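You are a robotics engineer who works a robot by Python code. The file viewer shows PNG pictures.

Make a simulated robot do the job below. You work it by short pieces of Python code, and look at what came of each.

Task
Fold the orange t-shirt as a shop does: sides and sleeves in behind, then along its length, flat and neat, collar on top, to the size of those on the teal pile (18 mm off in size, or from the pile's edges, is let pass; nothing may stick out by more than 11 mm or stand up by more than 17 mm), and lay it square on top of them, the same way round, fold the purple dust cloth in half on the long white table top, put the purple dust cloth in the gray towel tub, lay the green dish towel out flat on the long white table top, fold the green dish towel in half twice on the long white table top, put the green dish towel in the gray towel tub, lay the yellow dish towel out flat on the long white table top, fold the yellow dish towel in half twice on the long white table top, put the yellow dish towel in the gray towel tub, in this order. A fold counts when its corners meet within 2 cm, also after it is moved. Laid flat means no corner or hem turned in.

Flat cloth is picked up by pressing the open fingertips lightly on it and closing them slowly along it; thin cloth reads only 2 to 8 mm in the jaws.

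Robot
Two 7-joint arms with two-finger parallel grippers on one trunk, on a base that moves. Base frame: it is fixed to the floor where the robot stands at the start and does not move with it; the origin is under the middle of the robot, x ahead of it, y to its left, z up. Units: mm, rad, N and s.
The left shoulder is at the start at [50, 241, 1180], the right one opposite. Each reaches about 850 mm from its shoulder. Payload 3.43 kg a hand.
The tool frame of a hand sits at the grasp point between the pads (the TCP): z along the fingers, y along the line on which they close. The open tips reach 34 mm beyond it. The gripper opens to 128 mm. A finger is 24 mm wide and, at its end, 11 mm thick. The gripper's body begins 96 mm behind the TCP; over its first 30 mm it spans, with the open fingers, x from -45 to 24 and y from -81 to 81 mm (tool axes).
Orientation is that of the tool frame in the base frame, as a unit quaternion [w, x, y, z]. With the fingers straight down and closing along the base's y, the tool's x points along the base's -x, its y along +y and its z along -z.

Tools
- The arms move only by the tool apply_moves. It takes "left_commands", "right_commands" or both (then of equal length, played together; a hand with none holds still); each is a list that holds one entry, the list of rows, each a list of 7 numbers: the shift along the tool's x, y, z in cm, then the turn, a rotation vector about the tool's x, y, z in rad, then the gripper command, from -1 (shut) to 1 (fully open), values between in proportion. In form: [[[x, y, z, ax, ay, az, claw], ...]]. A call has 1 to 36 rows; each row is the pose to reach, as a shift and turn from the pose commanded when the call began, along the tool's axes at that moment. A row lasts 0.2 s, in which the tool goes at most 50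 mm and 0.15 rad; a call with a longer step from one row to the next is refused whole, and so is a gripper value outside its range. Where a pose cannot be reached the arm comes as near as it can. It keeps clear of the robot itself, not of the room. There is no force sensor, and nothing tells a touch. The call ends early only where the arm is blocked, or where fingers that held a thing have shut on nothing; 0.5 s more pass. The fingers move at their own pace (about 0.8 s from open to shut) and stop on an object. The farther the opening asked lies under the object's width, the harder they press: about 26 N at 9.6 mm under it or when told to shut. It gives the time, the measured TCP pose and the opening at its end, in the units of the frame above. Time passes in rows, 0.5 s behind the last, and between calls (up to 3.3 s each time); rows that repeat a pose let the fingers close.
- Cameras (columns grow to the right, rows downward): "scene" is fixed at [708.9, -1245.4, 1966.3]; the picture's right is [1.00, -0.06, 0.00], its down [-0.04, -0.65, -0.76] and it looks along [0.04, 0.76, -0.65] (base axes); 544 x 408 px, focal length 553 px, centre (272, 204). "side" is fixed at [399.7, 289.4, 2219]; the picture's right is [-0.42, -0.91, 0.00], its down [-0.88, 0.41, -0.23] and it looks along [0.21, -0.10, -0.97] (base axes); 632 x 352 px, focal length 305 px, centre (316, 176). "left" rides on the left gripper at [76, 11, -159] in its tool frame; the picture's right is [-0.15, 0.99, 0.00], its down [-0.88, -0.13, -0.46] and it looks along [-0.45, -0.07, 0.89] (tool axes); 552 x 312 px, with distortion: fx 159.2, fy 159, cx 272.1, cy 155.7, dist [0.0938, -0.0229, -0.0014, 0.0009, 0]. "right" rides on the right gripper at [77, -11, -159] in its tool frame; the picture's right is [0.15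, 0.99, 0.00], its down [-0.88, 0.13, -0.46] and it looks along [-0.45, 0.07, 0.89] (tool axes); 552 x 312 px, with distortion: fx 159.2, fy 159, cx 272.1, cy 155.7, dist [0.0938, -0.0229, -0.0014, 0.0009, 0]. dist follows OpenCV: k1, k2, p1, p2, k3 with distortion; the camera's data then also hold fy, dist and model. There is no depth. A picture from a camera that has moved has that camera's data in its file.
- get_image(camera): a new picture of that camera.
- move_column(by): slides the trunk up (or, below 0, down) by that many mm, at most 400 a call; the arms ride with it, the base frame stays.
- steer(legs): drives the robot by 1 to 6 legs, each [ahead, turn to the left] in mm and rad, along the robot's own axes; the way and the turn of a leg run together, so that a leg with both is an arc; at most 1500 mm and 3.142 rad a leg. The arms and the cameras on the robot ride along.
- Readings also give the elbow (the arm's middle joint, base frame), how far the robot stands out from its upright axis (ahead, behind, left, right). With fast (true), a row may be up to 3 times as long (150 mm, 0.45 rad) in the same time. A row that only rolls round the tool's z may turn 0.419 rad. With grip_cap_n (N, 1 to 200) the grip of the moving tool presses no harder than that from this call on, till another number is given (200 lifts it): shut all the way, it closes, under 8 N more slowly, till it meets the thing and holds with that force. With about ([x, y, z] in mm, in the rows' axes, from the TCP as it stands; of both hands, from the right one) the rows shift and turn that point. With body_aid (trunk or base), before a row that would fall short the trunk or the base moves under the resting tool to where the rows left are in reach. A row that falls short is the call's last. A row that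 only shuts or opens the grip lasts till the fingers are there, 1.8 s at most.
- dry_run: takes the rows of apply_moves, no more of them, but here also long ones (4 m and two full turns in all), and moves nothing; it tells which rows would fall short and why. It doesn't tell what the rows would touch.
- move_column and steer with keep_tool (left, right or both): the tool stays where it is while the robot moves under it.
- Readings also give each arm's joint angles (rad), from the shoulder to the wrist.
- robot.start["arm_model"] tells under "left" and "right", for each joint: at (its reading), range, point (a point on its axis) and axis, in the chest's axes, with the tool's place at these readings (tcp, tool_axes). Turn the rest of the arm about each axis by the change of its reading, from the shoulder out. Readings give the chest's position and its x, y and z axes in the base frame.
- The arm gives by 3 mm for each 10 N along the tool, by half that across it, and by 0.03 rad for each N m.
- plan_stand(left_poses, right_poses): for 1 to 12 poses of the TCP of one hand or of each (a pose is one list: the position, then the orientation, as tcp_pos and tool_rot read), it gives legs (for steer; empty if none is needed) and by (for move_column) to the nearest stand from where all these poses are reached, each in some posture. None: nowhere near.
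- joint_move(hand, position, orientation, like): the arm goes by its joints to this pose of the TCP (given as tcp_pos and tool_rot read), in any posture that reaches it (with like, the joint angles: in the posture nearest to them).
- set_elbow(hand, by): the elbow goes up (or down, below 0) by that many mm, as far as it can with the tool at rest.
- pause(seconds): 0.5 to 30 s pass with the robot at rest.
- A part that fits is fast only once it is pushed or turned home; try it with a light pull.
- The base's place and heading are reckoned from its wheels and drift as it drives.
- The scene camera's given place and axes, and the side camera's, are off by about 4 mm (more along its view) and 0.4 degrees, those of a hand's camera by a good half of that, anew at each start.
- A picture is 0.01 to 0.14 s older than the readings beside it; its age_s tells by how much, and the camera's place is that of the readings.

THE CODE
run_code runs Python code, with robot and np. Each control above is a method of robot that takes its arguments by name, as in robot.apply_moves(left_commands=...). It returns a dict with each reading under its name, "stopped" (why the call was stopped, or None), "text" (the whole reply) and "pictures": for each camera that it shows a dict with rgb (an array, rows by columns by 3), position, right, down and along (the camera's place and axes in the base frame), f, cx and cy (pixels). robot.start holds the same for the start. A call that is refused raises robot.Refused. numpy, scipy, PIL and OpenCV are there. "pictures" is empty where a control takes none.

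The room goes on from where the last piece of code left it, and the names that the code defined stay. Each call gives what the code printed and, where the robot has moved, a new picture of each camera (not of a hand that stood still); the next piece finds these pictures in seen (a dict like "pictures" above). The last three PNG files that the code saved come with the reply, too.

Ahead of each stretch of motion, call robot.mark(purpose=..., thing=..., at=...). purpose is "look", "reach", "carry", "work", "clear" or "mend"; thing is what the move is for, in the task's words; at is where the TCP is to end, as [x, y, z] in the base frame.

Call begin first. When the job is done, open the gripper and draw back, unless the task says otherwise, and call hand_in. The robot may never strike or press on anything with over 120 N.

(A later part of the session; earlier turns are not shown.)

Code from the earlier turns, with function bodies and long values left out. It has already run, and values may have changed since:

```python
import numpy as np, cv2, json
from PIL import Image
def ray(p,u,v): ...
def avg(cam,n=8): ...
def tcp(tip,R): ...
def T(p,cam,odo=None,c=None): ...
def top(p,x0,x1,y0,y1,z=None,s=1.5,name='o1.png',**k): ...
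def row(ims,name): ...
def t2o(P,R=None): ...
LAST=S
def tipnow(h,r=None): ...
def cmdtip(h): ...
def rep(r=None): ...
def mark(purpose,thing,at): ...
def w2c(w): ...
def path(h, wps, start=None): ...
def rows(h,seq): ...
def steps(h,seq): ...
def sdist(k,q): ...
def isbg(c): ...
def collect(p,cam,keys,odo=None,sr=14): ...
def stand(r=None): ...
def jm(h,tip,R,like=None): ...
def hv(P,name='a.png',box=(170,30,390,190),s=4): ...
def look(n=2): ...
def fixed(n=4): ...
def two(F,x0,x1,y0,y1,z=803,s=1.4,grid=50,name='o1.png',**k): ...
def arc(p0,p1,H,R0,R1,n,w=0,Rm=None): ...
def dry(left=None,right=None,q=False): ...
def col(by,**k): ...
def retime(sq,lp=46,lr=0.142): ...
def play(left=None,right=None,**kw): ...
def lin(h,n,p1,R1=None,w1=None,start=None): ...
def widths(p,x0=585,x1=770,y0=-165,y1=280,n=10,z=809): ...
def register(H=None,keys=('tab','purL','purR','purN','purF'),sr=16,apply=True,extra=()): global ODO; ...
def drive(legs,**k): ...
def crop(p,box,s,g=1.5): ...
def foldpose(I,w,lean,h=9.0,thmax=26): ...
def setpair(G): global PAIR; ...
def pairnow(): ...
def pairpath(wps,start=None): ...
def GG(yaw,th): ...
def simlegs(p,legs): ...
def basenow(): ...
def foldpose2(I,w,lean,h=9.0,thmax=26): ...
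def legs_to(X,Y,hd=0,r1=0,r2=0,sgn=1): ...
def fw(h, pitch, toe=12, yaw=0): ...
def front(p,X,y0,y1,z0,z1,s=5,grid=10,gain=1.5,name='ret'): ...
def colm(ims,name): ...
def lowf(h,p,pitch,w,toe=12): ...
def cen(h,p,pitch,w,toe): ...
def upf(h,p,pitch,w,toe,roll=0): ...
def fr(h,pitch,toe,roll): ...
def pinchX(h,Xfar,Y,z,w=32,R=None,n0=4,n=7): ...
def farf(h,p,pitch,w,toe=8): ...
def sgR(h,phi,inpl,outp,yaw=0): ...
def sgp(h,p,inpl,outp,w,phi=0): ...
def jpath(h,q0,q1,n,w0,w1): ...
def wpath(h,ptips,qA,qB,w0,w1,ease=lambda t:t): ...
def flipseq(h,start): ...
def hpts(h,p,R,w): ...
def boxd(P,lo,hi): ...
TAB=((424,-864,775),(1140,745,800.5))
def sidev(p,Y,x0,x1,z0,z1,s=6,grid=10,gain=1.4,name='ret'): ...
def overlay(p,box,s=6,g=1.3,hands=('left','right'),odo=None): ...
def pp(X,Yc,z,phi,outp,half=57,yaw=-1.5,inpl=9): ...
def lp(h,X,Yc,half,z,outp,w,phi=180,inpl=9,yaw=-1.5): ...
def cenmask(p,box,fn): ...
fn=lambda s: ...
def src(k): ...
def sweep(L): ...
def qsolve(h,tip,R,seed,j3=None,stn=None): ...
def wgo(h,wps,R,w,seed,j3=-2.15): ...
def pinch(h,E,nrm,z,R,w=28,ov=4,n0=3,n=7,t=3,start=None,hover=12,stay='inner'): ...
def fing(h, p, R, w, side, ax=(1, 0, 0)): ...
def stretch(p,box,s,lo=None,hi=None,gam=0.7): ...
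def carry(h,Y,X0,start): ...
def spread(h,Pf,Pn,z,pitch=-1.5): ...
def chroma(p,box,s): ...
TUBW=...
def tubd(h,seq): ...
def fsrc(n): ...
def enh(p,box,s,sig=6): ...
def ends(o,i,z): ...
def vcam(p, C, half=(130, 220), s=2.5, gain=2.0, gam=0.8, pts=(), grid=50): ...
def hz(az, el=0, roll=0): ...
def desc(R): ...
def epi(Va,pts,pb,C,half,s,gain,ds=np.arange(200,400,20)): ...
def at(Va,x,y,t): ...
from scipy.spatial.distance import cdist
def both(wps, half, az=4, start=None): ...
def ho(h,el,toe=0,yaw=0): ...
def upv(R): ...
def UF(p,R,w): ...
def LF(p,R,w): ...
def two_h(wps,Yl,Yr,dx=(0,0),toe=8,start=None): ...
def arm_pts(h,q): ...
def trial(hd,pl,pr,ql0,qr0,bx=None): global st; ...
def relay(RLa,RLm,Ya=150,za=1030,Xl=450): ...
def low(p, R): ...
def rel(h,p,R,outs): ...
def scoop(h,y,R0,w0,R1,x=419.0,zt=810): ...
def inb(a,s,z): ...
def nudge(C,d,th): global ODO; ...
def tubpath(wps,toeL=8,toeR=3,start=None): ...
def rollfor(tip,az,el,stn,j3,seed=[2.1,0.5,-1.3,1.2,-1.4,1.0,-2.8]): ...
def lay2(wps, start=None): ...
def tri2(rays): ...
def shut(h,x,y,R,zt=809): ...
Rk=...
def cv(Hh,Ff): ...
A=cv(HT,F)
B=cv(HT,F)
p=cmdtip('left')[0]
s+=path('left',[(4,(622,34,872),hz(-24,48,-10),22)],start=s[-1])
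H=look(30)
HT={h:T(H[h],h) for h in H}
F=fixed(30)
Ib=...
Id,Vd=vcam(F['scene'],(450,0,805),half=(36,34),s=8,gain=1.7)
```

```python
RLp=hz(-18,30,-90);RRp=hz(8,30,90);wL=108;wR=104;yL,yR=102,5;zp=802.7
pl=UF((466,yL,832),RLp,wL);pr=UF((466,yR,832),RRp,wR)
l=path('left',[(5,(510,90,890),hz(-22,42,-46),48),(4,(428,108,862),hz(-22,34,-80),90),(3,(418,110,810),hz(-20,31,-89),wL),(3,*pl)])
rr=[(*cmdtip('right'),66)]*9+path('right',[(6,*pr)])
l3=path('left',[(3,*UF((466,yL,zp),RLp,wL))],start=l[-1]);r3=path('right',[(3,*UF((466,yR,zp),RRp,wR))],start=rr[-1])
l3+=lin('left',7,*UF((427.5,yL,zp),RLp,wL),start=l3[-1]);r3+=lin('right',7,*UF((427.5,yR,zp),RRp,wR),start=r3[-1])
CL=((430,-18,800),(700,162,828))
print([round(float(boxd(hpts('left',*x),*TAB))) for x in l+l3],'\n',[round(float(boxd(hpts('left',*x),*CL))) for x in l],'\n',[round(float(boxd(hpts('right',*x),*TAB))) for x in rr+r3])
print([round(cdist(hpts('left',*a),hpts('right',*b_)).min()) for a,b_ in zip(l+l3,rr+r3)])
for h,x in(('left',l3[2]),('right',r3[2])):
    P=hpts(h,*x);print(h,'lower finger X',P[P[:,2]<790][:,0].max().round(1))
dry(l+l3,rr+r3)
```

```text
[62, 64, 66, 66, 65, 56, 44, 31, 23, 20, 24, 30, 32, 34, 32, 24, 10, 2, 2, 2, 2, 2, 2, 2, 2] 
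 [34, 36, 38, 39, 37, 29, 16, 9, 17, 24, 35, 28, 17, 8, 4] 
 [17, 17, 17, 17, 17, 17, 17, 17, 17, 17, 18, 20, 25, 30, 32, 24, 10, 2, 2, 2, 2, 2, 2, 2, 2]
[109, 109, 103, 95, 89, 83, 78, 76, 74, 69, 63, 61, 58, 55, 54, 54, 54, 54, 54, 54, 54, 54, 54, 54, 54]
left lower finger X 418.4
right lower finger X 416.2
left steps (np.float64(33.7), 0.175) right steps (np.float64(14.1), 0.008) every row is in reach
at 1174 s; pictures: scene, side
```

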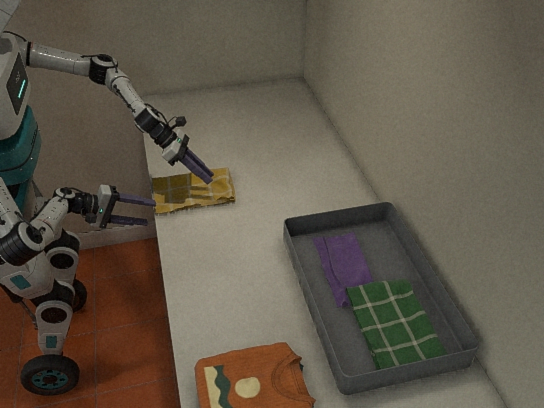

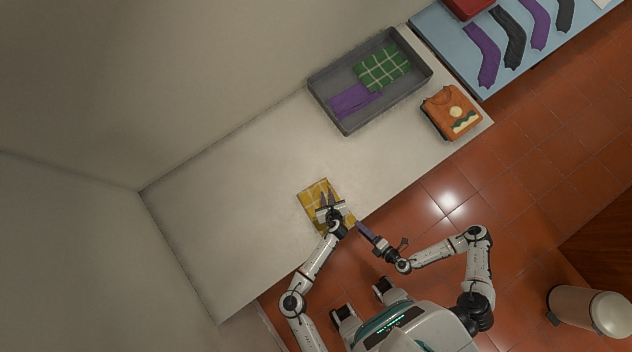

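```python
wL=112
pl=UF((466,yL,832),RLp,wL)
l=path('left',[(5,(510,90,893),hz(-22,42,-46),48),(4,(424,108,864),hz(-22,34,-80),90),(3,(417,110,809),hz(-20,31,-89),wL),(3,*pl)])
l3=path('left',[(3,*UF((466,yL,zp),RLp,wL))],start=l[-1]);l3+=lin('left',7,*UF((427.5,yL,zp),RLp,wL),start=l3[-1])
RL1=hz(-18,22,-90);RR1=hz(8,22,90)
l4=path('left',[(2,*UF((428,yL,823),RLp,wL-10)),(5,*LF((415,yL,775),RL1,62))],start=l3[-1])
r4=path('right',[(2,*UF((428,yR,821),RRp,wR-10)),(5,*LF((416,1,775),RR1,62))],start=r3[-1])
print([round(float(boxd(hpts('left',*x),*TAB)),1) for x in l4],[round(float(boxd(hpts('right',*x),*TAB)),1) for x in r4])
assert dry(l+l3+l4,rr+r3+r4)
mark('reach','yellow dish towel',tcp(*LF((418,1,810),RR1,4)[:2]))
r=play(l+l3+l4,rr+r3+r4)
H=look(20);HT={h:T(H[h],h) for h in H};F=fixed(20)
Ib,Vb=vcam(HT['right'],(402,-10,804),half=(36,28),s=11,gain=1.6,gam=0.8,pts=[(409,-18,797),(398,-5,792),(401,-8,789),(392,-10,804)])
Id,Vd=vcam(F['scene'],(405,-10,800),half=(40,38),s=8,gain=1.7)
row([Ib,Id],'o2.png')
Ia,Va=vcam(HT['left'],(400,110,808),half=(50,38),s=7,gain=1.5,gam=0.9)
row([top(F['side'],370,680,-50,170,z=810,s=2.2,grid=20,gain=1.2,name='ret'),Ia],'o1.png')
```

```text
[10.5, 22.5, 26.8, 30.8, 20.4, 10.4, 5.3] [9.6, 20.5, 25.0, 29.2, 20.1, 10.8, 6.3]
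left steps (np.float64(33.8), 0.175) right steps (np.float64(14.1), 0.041) every row is in reach
t 1180.9 stopped None | base [-21. 165.] -3.9 chest z 1213.3
  left tip [425.7  98.  804.2] err [-0.3 -0.4  0.4] w 61.9 q [ 0.43  0.33 -1.53  1.82 -0.74 -1.25 -0.06] elb [178. 475. 941.]
  right tip [427.8   1.8 804.6] err [ 0.3 -0.8  0.9] w 62.2 q [ 0.57  0.83 -1.66  2.04 -0.76 -1.14  0.22] elb [ 117. -304. 1024.]
at 1181 s; pictures: scene, right, left, side, o2.png, o1.png
```

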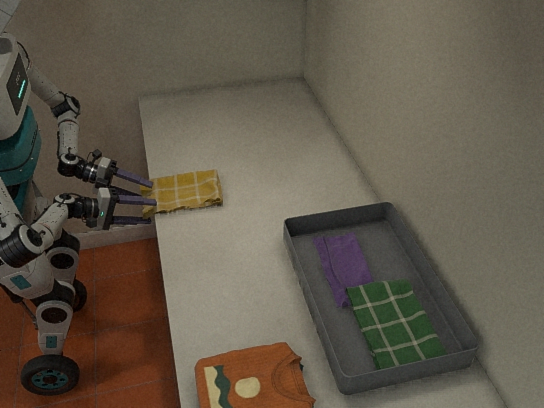

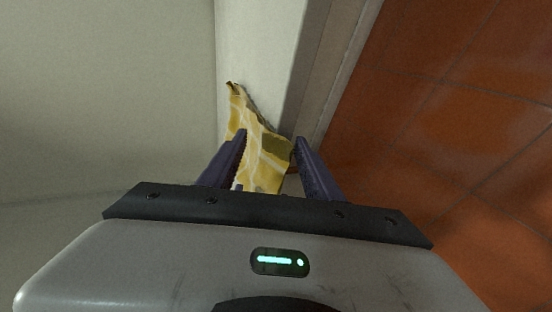

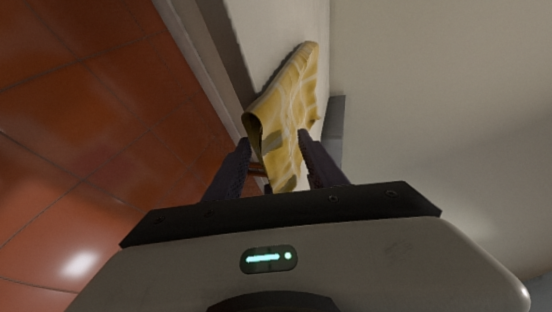

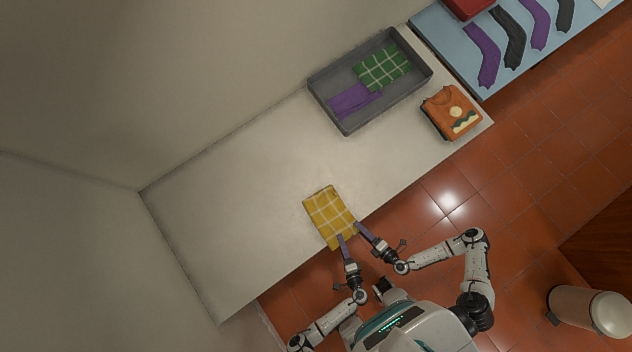

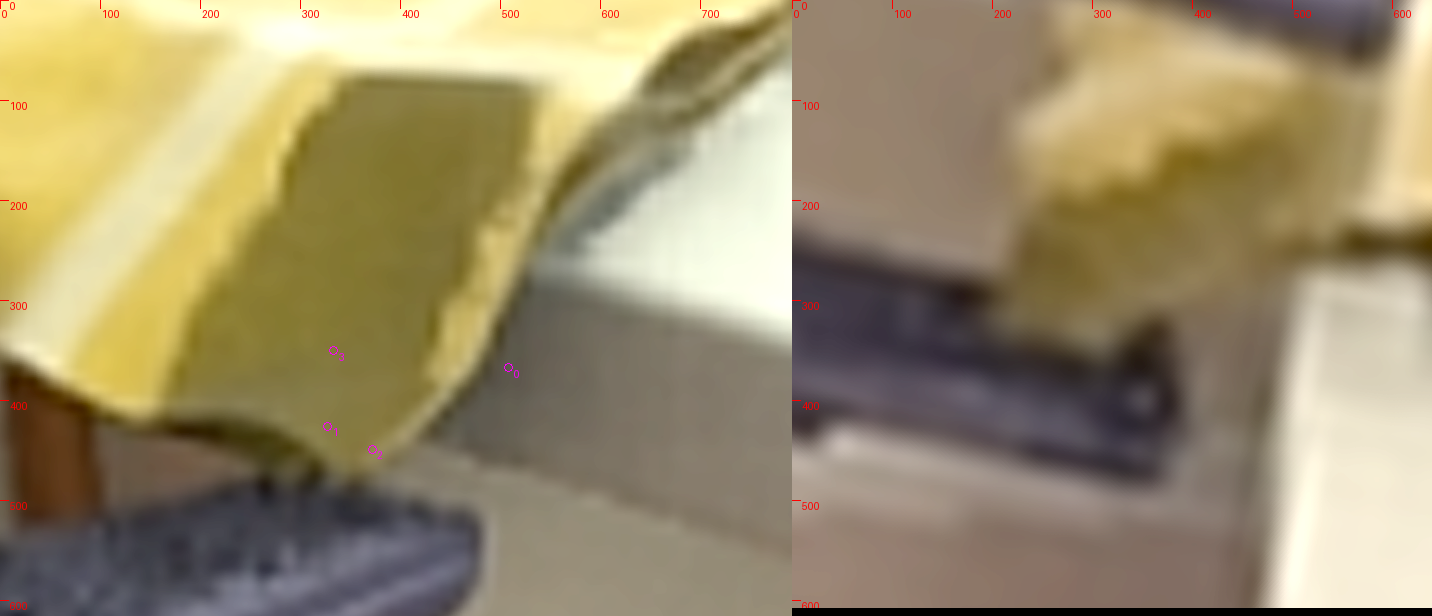

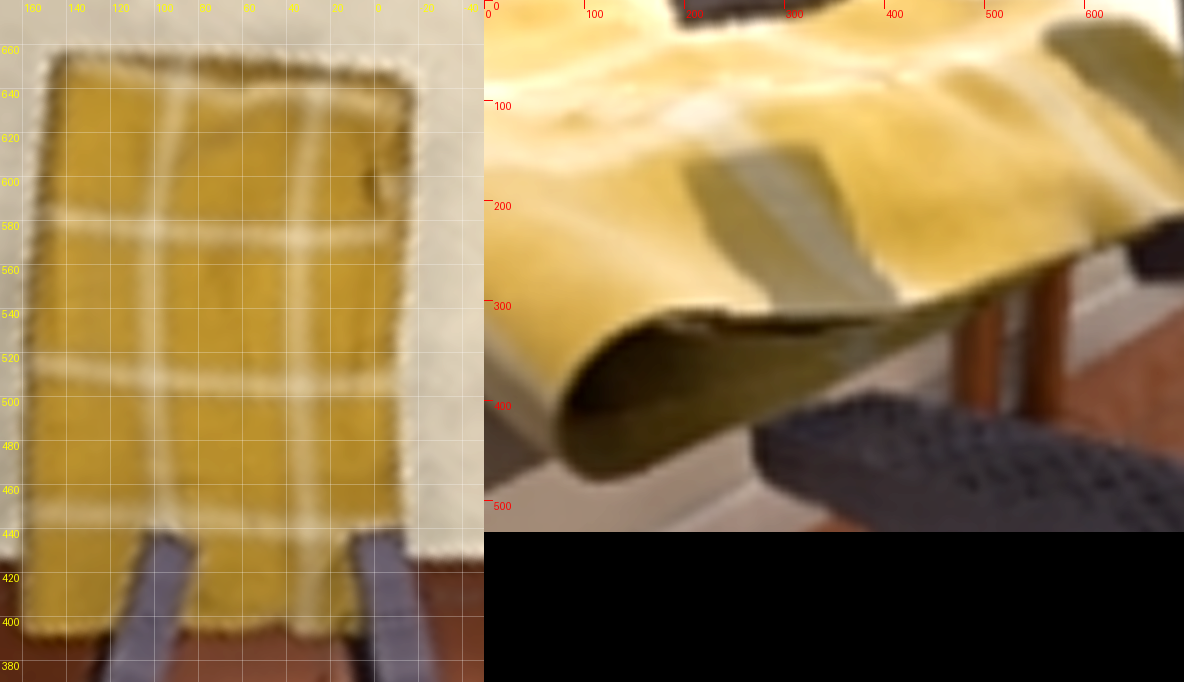

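```python
l=path('left',[(2,*LF((413,yL,788),RL1,54)),(2,*LF((412,yL,800),RL1,42)),(2,*LF((414,yL,809),RL1,32))])
rr=path('right',[(2,*LF((413,1,788),RR1,54)),(2,*LF((412,1,800),RR1,42)),(2,*LF((416,1,809),RR1,32))])
r=play(l,rr)
H=look(16);HT={h:T(H[h],h) for h in H};F=fixed(16)
Ib,Vb=vcam(HT['right'],(405,-5,814),half=(32,24),s=12,gain=1.7,gam=0.8)
Id,Vd=vcam(F['scene'],(405,-5,812),half=(40,36),s=8,gain=1.7)
row([Ib,Id],'o2.png')
```

```text
t 1182.5 stopped None | base [-21. 165.] -3.9 chest z 1213.3
  left tip [420.2 100.2 824.1] err [0.5 0.1 0.3] w 32.1 q [ 0.43  0.34 -1.52  1.89 -0.72 -1.29 -0.12] elb [178. 478. 943.]
  right tip [422.4   1.1 824.2] err [ 0.5 -0.7  0.4] w 32.5 q [ 0.57  0.86 -1.66  2.12 -0.74 -1.17  0.18] elb [ 115. -309. 1030.]
at 1182 s; pictures: scene, right, left, side, o2.png
```

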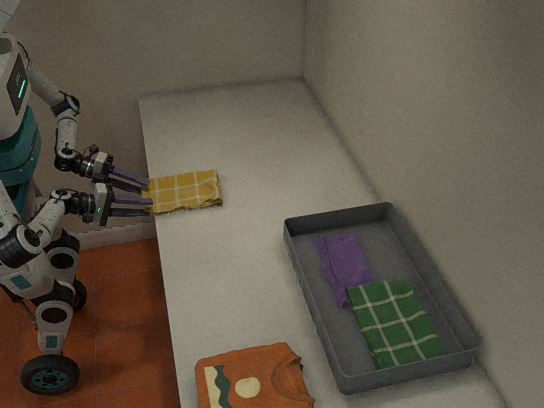

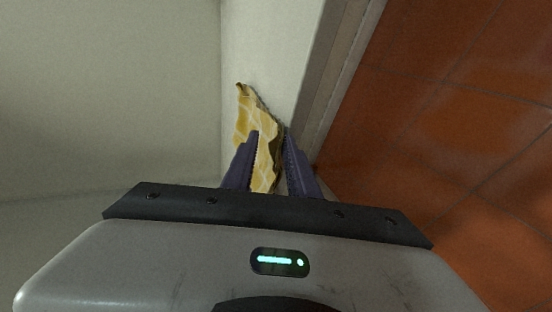

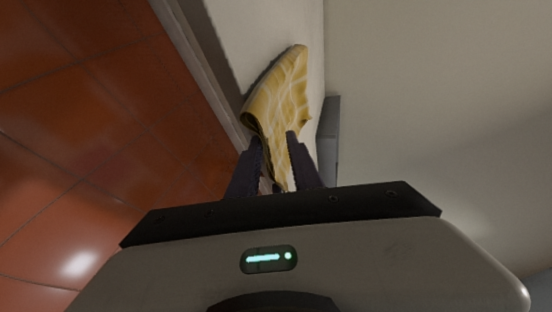

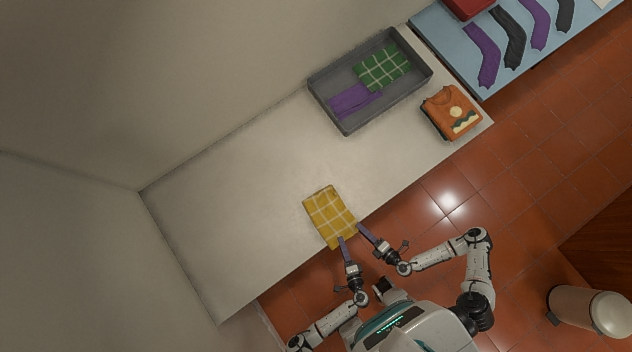

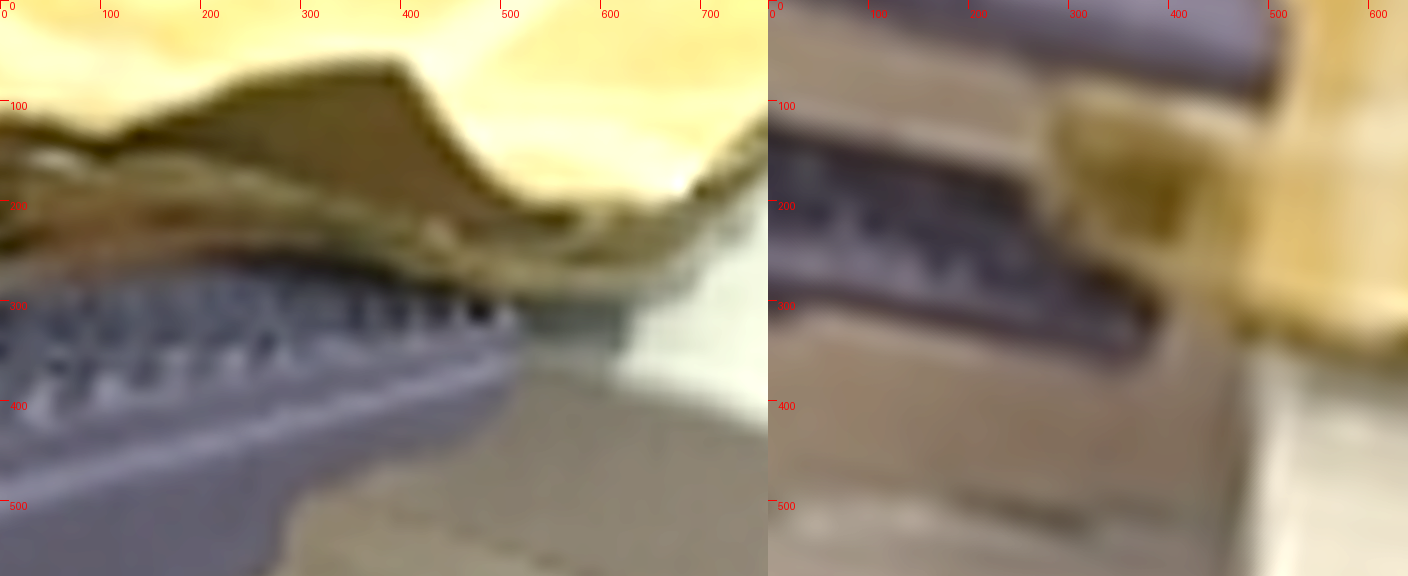

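```python
l=shut('left',414,yL,RL1);rr=shut('right',417,1,RR1)
r=play(l,rr)
H=look(12);HT={h:T(H[h],h) for h in H};F=fixed(12)
Ib,Vb=vcam(HT['right'],(405,-5,814),half=(32,24),s=12,gain=1.7,gam=0.8)
Id,Vd=vcam(F['scene'],(405,-5,812),half=(40,36),s=8,gain=1.7)
row([Ib,Id],'o2.png')
row([top(F['side'],370,680,-50,170,z=810,s=2.2,grid=20,gain=1.2,name='ret'),top(F['side'],770,1140,-770,-190,z=808,s=1.6,grid=50,gain=2.0,name='ret')],'o1.png')
print(fsrc('overlay'));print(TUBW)
```

```text
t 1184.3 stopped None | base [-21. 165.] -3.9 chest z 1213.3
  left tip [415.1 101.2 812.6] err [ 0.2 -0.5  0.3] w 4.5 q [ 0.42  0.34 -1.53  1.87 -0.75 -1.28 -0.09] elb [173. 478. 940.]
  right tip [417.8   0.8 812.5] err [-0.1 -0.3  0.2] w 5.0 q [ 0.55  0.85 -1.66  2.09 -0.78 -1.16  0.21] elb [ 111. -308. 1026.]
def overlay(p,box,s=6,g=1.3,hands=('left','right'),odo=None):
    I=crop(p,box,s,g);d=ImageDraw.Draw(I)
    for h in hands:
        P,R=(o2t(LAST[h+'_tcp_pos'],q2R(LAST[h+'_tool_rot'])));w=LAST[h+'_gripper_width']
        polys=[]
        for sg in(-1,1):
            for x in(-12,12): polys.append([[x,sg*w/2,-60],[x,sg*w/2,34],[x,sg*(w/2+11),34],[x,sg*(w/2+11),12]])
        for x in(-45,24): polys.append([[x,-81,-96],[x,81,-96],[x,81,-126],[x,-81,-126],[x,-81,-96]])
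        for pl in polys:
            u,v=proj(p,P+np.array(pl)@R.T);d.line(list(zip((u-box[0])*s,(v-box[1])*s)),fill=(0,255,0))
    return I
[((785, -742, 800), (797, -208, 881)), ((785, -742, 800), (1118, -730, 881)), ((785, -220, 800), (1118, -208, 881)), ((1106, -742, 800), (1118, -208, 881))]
at 1184 s; pictures: scene, right, left, side, o2.png, o1.png
```

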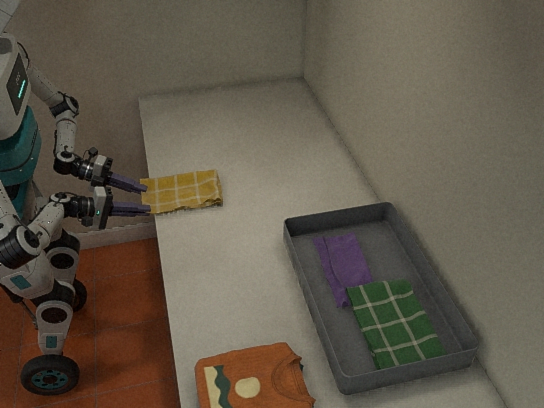

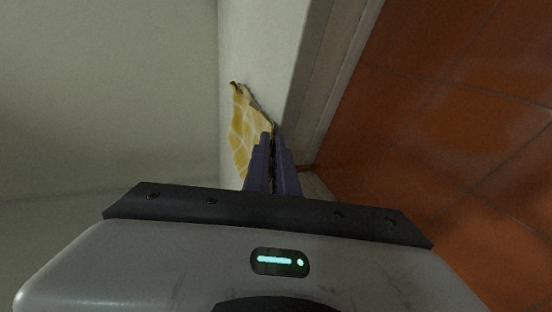

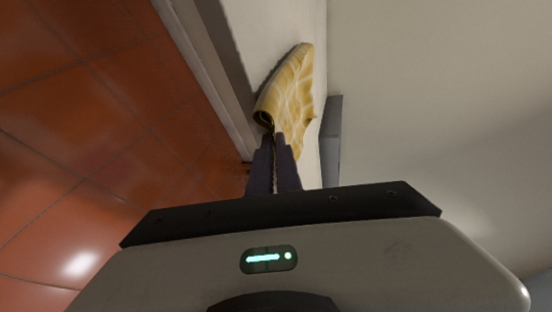

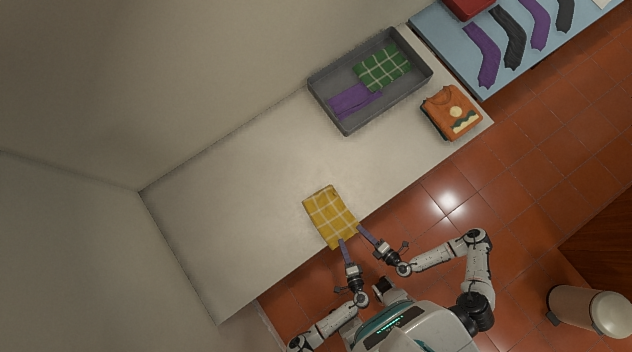

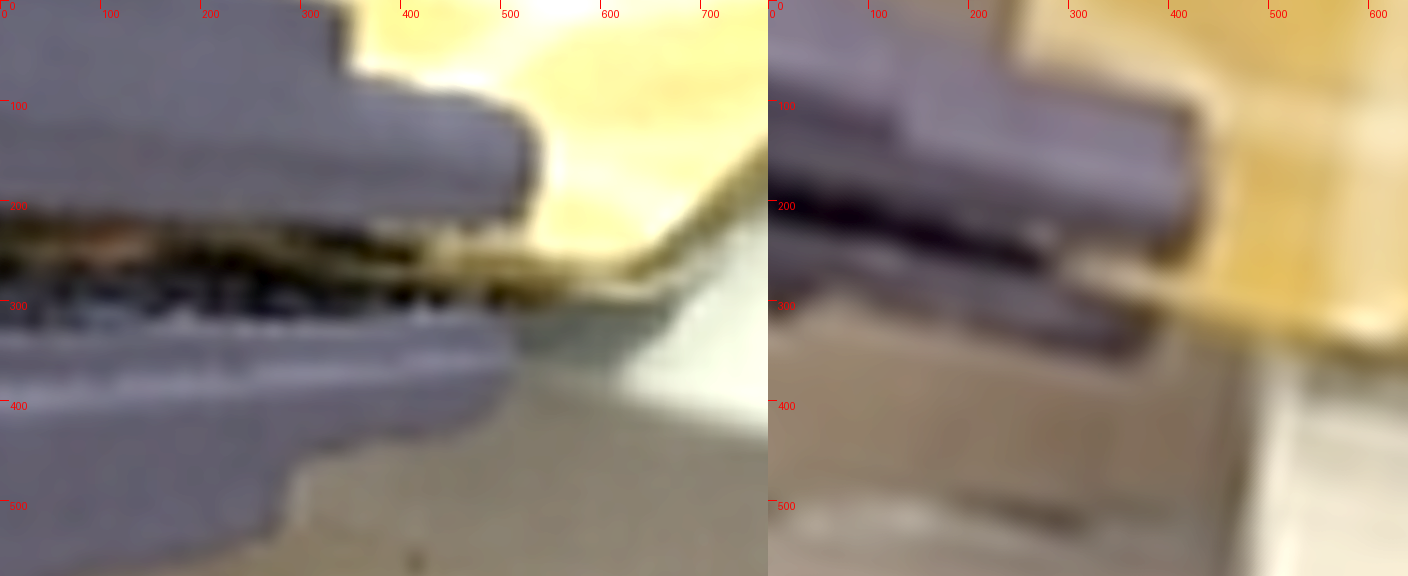

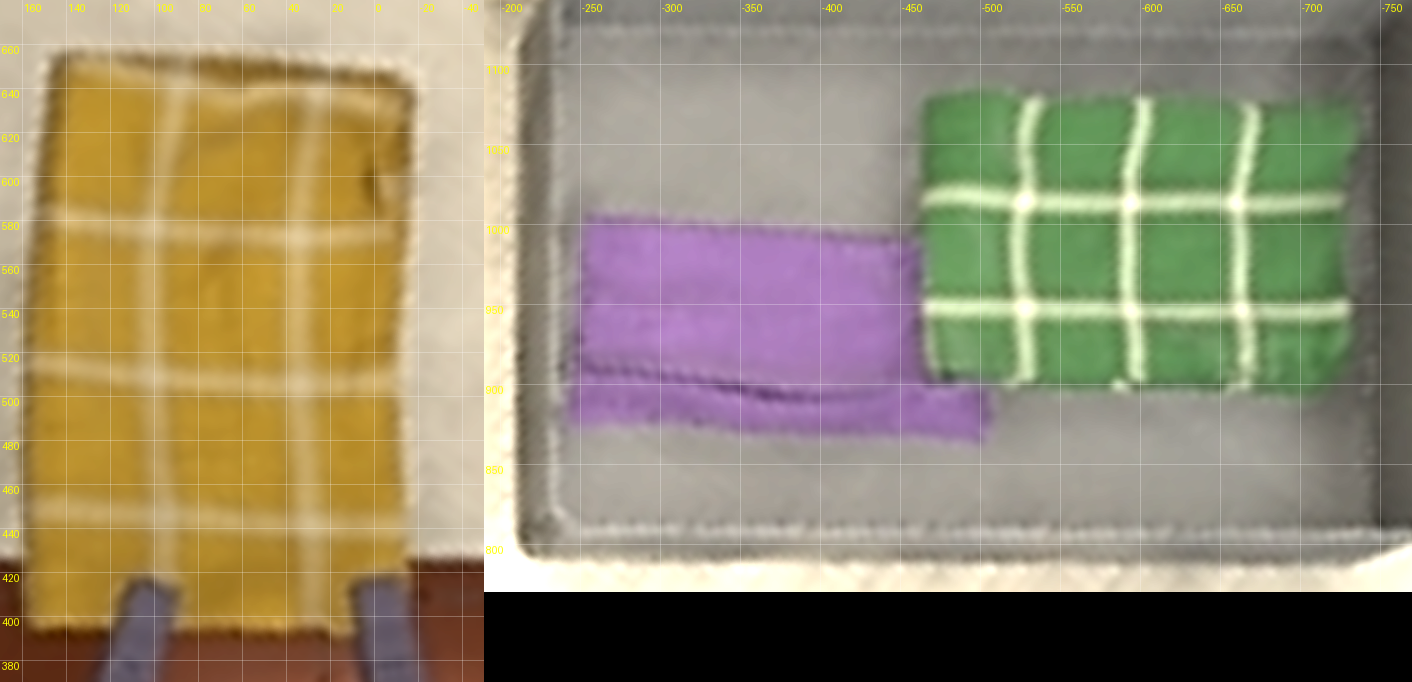

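```python
p0=cmdtip('right')[0]-upv(RR1)*2.5
s=[LF(p0,RR1,7)[:2]+(22,),LF(p0,RR1,15)[:2]+(26,),LF(p0,RR1,24)[:2]+(28,),LF(p0,RR1,28)]
mark('mend','yellow dish towel top corner',tcp(*s[-1][:2]))
r=play(right=s)
H=look(16);HT={h:T(H[h],h) for h in H};F=fixed(16)
Ib,Vb=vcam(HT['right'],(405,-5,814),half=(32,24),s=12,gain=1.5,gam=0.8)
Id,Vd=vcam(F['scene'],(405,-5,812),half=(40,36),s=8,gain=1.7)
row([Ib,Id],'o2.png')
```

```text
t 1185.9 stopped None | base [-21. 165.] -3.9 chest z 1213.1
  left tip [415.1 101.2 812.9] err [ 0.2 -0.5  0.6] w 4.5 q [ 0.42  0.34 -1.53  1.87 -0.75 -1.28 -0.09] elb [173. 478. 940.]
  right tip [422.6   1.3 823.6] err [ 0.4 -0.4  0.6] w 28.9 q [ 0.59  0.86 -1.67  2.12 -0.74 -1.18  0.19] elb [ 118. -310. 1031.]
at 1186 s; pictures: scene, right, side, o2.png
```

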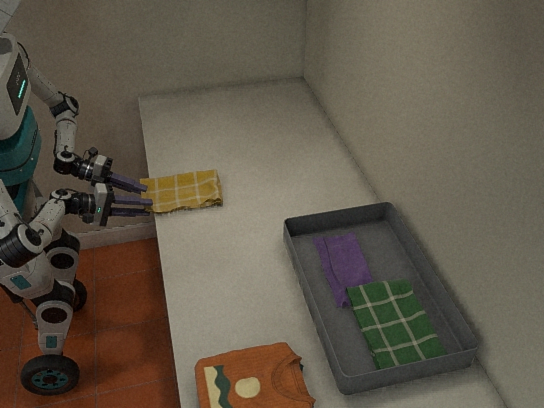

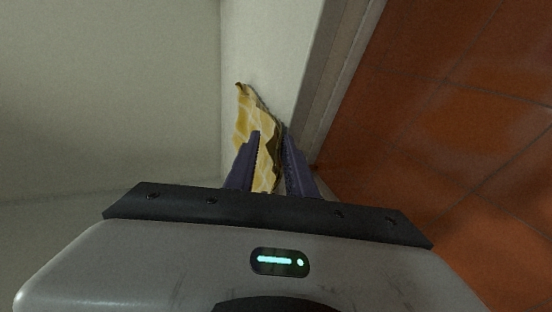

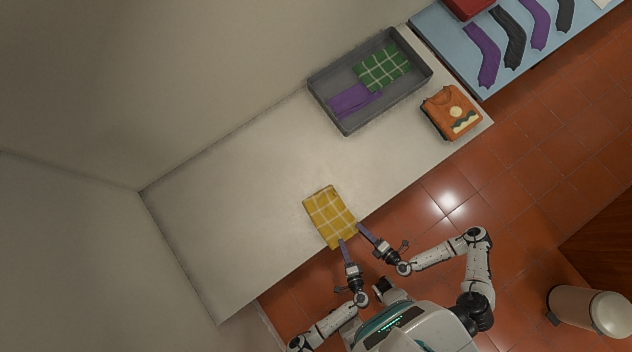

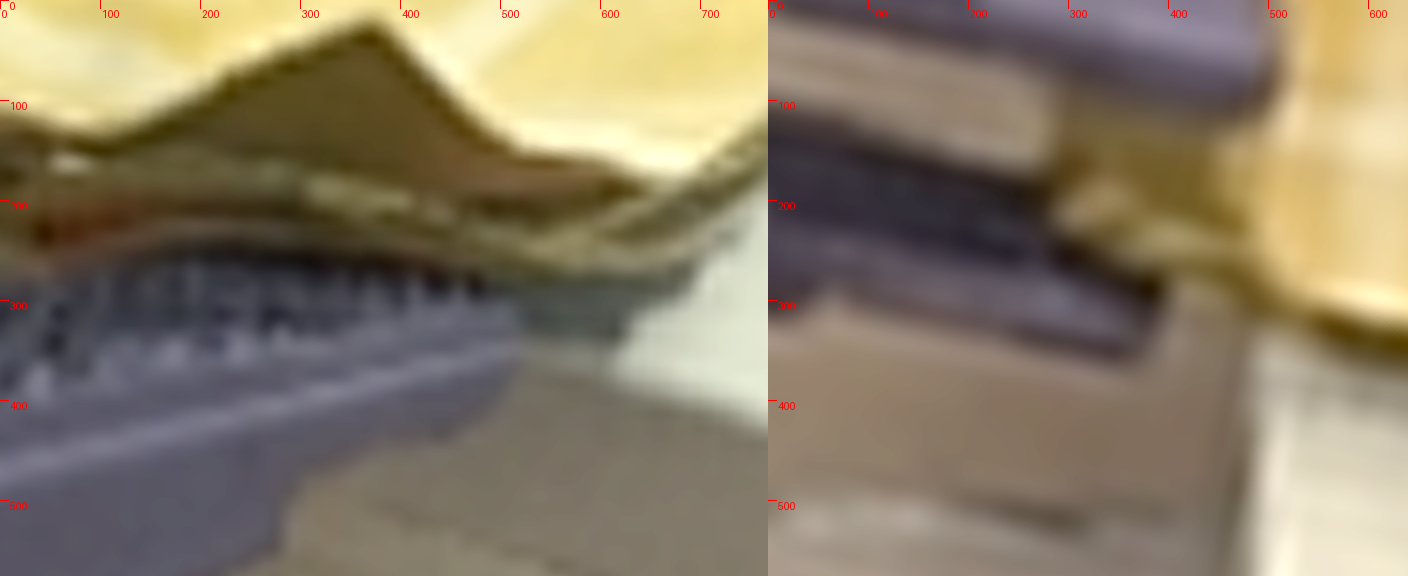

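```python
RR3=hz(8,12,90)
s=path('right',[(4,*LF((417,0,801),RR3,32))])
print([round(float(boxd(hpts('right',*x),*TAB)),1) for x in s],round(cdist(hpts('left',*cmdtip('left'),4),hpts('right',*s[-1])).min()))
assert dry(right=s)
r=play(right=s)
H=look(16);HT={h:T(H[h],h) for h in H};F=fixed(16)
Ib,Vb=vcam(HT['right'],(405,-5,812),half=(32,24),s=12,gain=1.5,gam=0.8)
Id,Vd=vcam(F['scene'],(405,-5,812),half=(40,36),s=8,gain=1.7)
row([Ib,Id],'o2.png')
```

```text
[9.3, 7.4, 5.7, 5.4] 60
right steps (np.float64(4.3), 0.06) every row is in reach
t 1187.3 stopped None | base [-21. 165.] -3.9 chest z 1213.1
  left tip [415.2 101.3 812.8] err [ 0.3 -0.4  0.5] w 4.5 q [ 0.42  0.34 -1.53  1.87 -0.75 -1.28 -0.09] elb [173. 478. 940.]
  right tip [419.7   0.2 816.7] err [-0.6 -0.2  0. ] w 31.9 q [ 0.5   0.81 -1.7   1.96 -1.06 -1.21  0.38] elb [ 105. -298. 1012.]
at 1187 s; pictures: scene, right, side, o2.png
```

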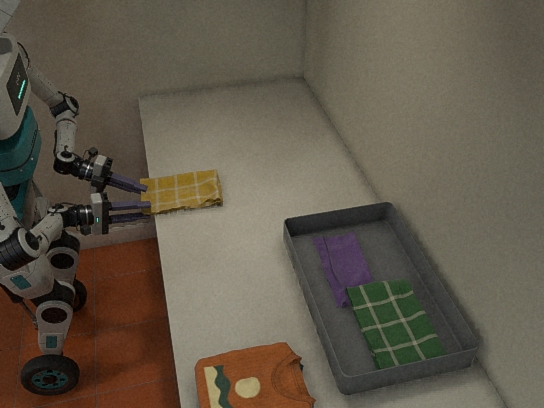

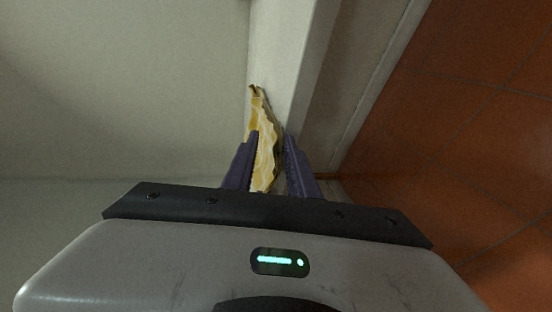

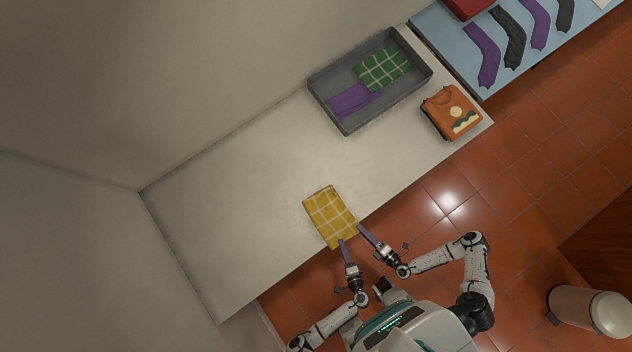

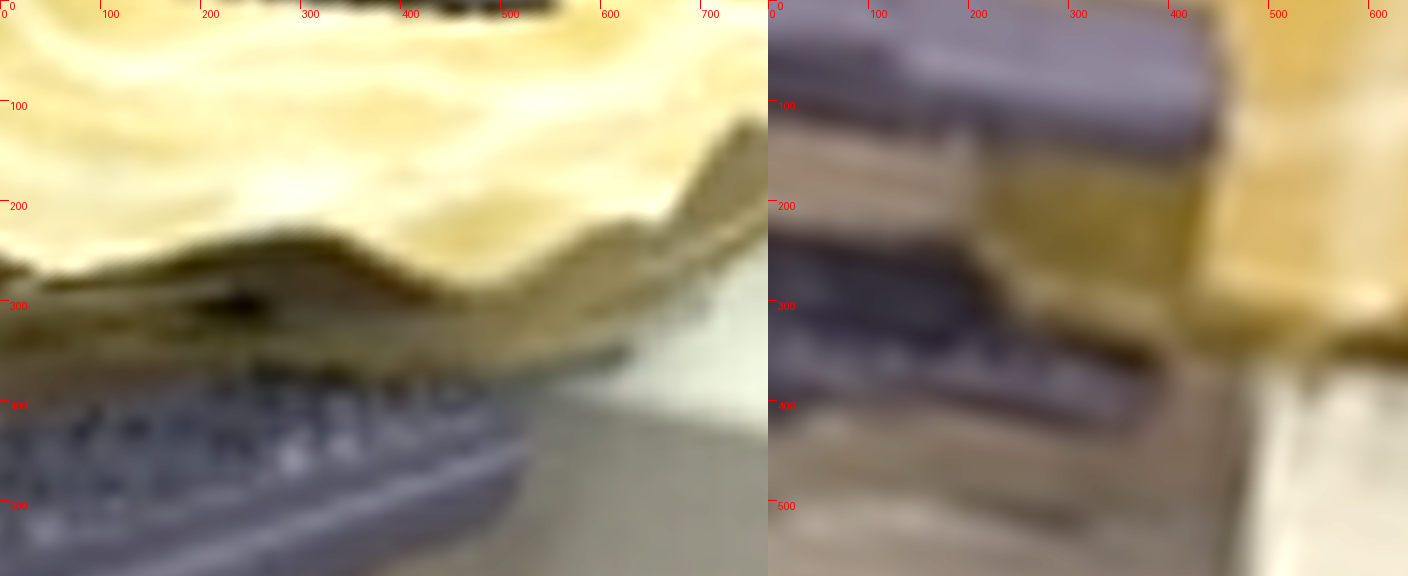

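```python
s=shut('right',416.5,0,RR3,zt=801)
print([round(float(boxd(hpts('right',*x),*TAB)),1) for x in s])
mark('reach','yellow dish towel',tcp(*s[-1][:2]))
r=play(right=s)
H=look(12);HT={h:T(H[h],h) for h in H};F=fixed(12)
Ib,Vb=vcam(HT['right'],(405,-5,808),half=(32,24),s=12,gain=1.7,gam=0.8)
Id,Vd=vcam(F['scene'],(405,-5,808),half=(40,36),s=8,gain=1.7)
row([Ib,Id],'o2.png')
b=basenow();print(b)
for Yb in (-330,-350):
    Lg=legs_to(236,Yb,0,r1=0,r2=114);print(np.round(Lg,2),sweep(Lg))
```

```text
[5.6, 5.9, 6.9, 6.8, 6.6, 6.6, 6.6]
t 1188.9 stopped None | base [-21. 165.] -3.9 chest z 1213.2
  left tip [415.1 101.2 812.8] err [ 0.2 -0.5  0.5] w 4.5 q [ 0.42  0.34 -1.53  1.87 -0.75 -1.28 -0.09] elb [173. 478. 940.]
  right tip [417.6  -0.2 805.3] err [ 0.6 -0.3  0.9] w 5.0 q [ 0.48  0.8  -1.7   1.92 -1.09 -1.2   0.41] elb [ 104. -295. 1008.]
[-21.407 164.636  -0.069]
[[  0.    -1.16]
 [445.14   0.  ]
 [139.87   1.23]] [(-21, 165, -15), (-21, 165, -26), (-21, 165, -37), (-21, 165, -48), (-21, 165, -59), (-21, 165, -70), (4, 95, -70), (29, 25, -70), (54, -45, -70), (79, -115, -70), (104, -185, -70), (129, -254, -70), (139, -275, -59), (153, -294, -47), (170, -309, -35), (191, -321, -23), (213, -328, -12), (236, -330, 0)]
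[[  0.    -1.17]
 [462.35   0.  ]
 [141.53   1.24]] [(-21, 165, -15), (-21, 165, -26), (-21, 165, -38), (-21, 165, -49), (-21, 165, -60), (-21, 165, -71), (4, 92, -71), (28, 19, -71), (53, -54, -71), (78, -127, -71), (103, -200, -71), (128, -273, -71), (138, -294, -59), (152, -313, -47), (170, -329, -36), (190, -340, -24), (213, -348, -12), (236, -350, 0)]
at 1189 s; pictures: scene, right, side, o2.png
```

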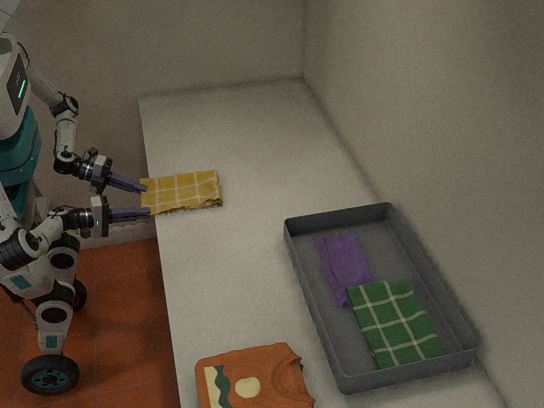

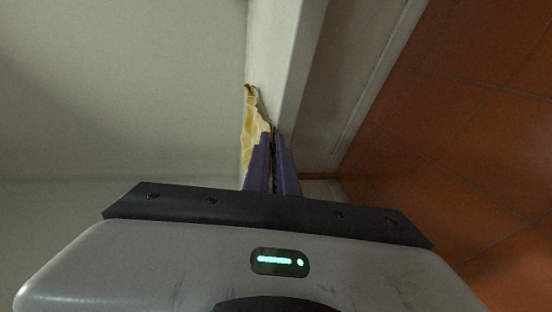

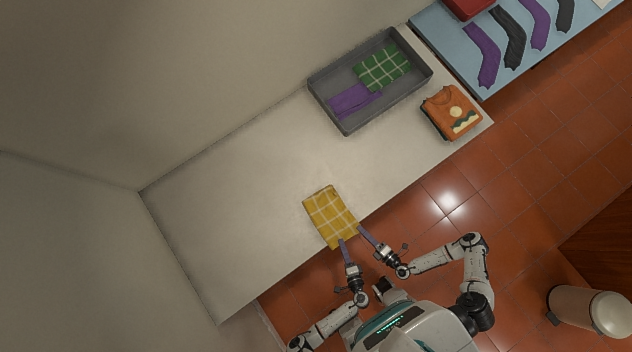

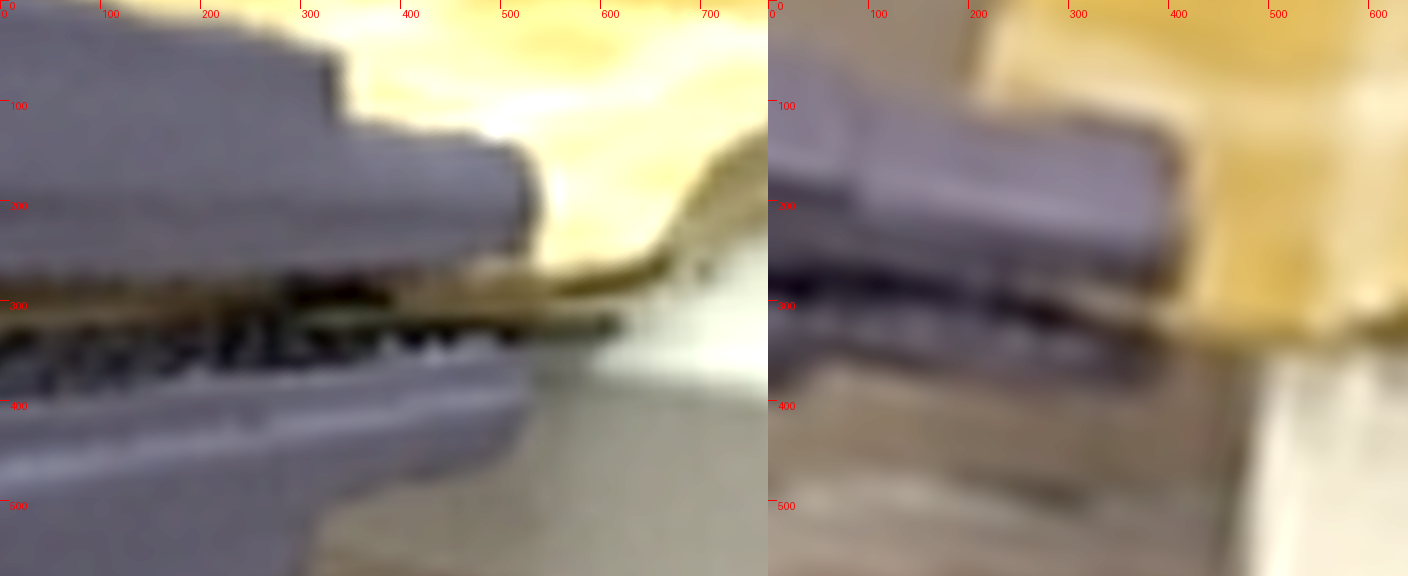

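```python
rep()
p0=cmdtip('right')[0]-upv(RR3)*2.5
Rv=hz(22,-6,90)
s=[LF(p0,RR3,7)[:2]+(22,),LF(p0,RR3,15)[:2]+(26,),LF(p0,RR3,24)[:2]+(30,)]
s+=path('right',[(3,*LF((409,-3,780),hz(12,6,90),56)),(4,(402,-6,798),Rv,76)],start=s[-1])
print([round(float(boxd(hpts('right',*x),*TAB)),1) for x in s],round(cdist(hpts('left',*cmdtip('left'),4),hpts('right',*s[-1])).min()))
dry(right=s)
st,zc=stand();trial(st[2],(*cmdtip('left'),4),s[-1],LAST['left_joint angles'],LAST['right_joint angles'])
```

```text
t 1188.9 stopped None | base [-21. 165.] -3.9 chest z 1213.2
  left tip [415.1 101.2 812.8] err [ 0.2 -0.5  0.5] w 4.5 q [ 0.42  0.34 -1.53  1.87 -0.75 -1.28 -0.09] elb [173. 478. 940.]
  right tip [417.6  -0.2 805.3] err [ 0.6 -0.3  0.9] w 5.0 q [ 0.48  0.8  -1.7   1.92 -1.09 -1.2   0.41] elb [ 104. -295. 1008.]
[7.4, 7.0, 6.4, 8.2, 10.6, 12.5, 13.5, 15.3, 18.0, 20.2] 89
right steps (np.float64(7.0), 0.09) every row is in reach
left [385. 111. 825.] err 0.0 0.0 q [ 0.41  0.34 -1.53  1.87 -0.75 -1.28 -0.09] elb [173. 479. 940.]
right [371. -19. 794.] err 0.0 0.0 q [ 0.46  0.78 -1.79  1.54 -1.68 -1.24  0.95] elb [  98. -291. 1001.]
  hd -3.9488104775448933 clear 89 154 139 186 L wrist rel [195.  28. 914.]
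at 1189 s; pictures: scene, side
```

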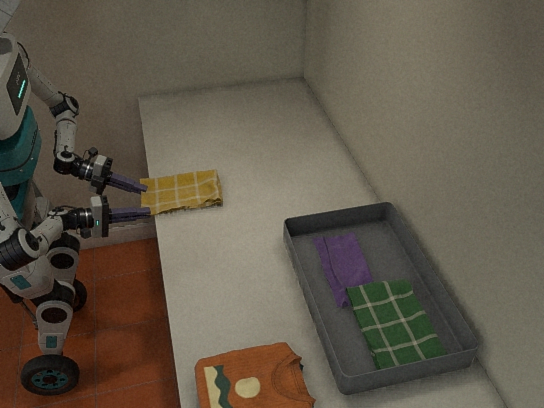

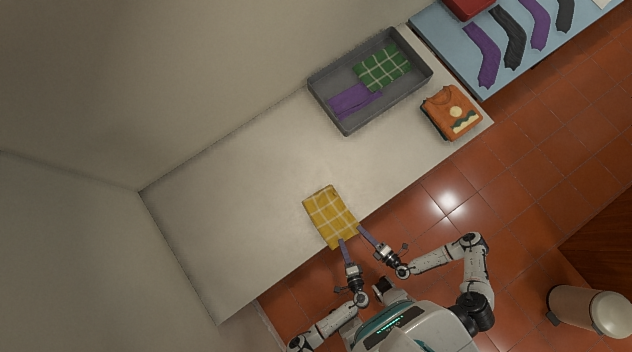

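```python
mark('look','yellow dish towel corners',tcp(*s[-1][:2]))
r=play(right=s)
H=look(40);HT={h:T(H[h],h) for h in H};F=fixed(20)
Ib,Vb=vcam(HT['right'],(412,-5,803),half=(40,26),s=13,gain=2.4,gam=0.7,pts=[(424.5,y,800.5) for y in (-30,-10)])
Ib.save('o1.png')
Id,Vd=vcam(F['scene'],(410,-5,803),half=(40,36),s=8,gain=1.7);Id.save('o2.png')
print(np.round(HT['right']['position']))
```

```text
t 1191.8 stopped None | base [-21. 165.] -3.9 chest z 1213.2
  left tip [415.1 101.2 812.8] err [ 0.2 -0.5  0.5] w 4.5 q [ 0.42  0.34 -1.53  1.87 -0.75 -1.28 -0.09] elb [173. 478. 940.]
  right tip [402.2  -6.1 798.4] err [ 0.2 -0.1  0.4] w 75.8 q [ 0.47  0.78 -1.81  1.54 -1.67 -1.25  0.95] elb [ 102. -291. 1003.]
[ 251. -151.  789.]
at 1192 s; pictures: scene, right, side, o1.png, o2.png
```

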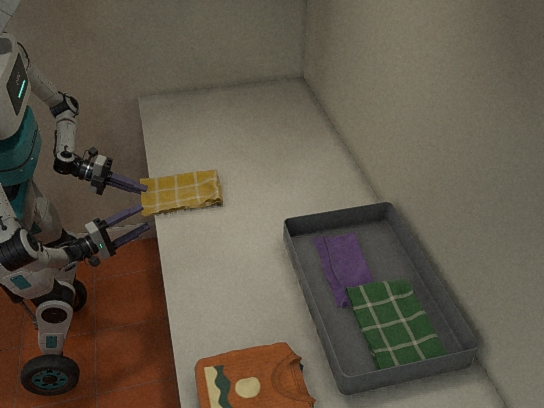

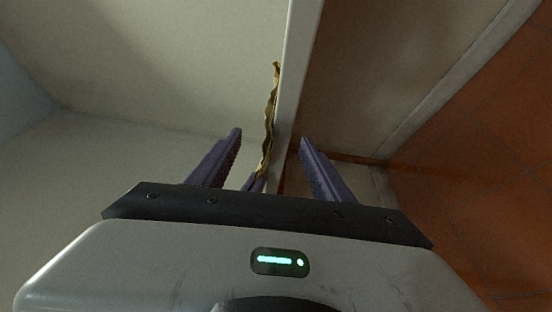

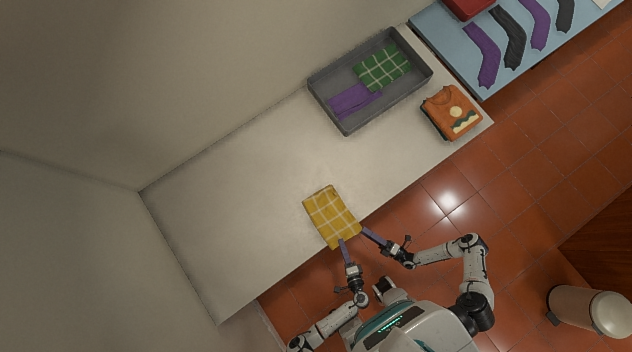

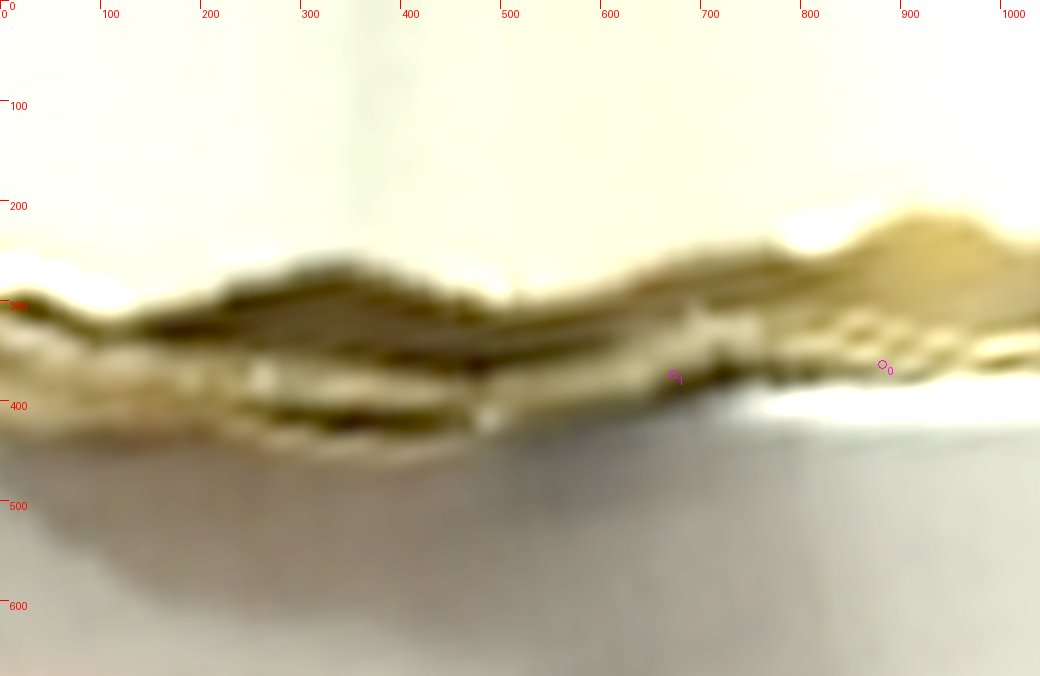

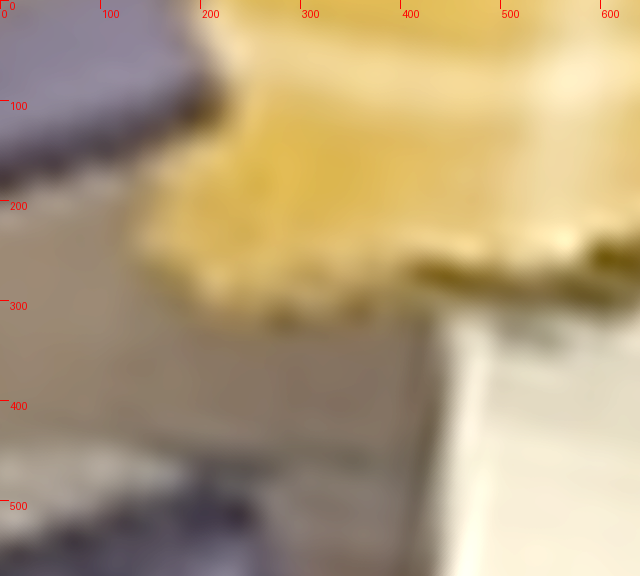

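```python
Hr=avg('right',80);Hr=T(Hr,'right')
from scipy.ndimage import gaussian_filter
a=Hr['rgb'].astype(float);print(a.dtype,Hr['rgb'].dtype)
g=a.mean(2);g2=g+1.2*(g-gaussian_filter(g,0.9))
def vg(arr,lo,hi,gam=0.8):
    q=dict(Hr);q['rgb']=np.repeat((255*np.clip((arr-lo)/(hi-lo),0,1)**gam)[...,None],3,2).astype(np.uint8)
    return vcam(q,(412,-5,805),half=(44,13),s=15,gain=1,gam=1)[0]
A_=vg(g,8,75);B_=vg(g2,8,75);C_=vcam(Hr,(412,-5,805),half=(44,13),s=15,gain=2.8,gam=0.9)[0]
I=Image.new('RGB',(A_.width,A_.height*3));[I.paste(x,(0,i*A_.height)) for i,x in enumerate((A_,B_,C_))];I.save('o1.png')
```

```text
float64 uint8
at 1192 s; pictures: o1.png
```

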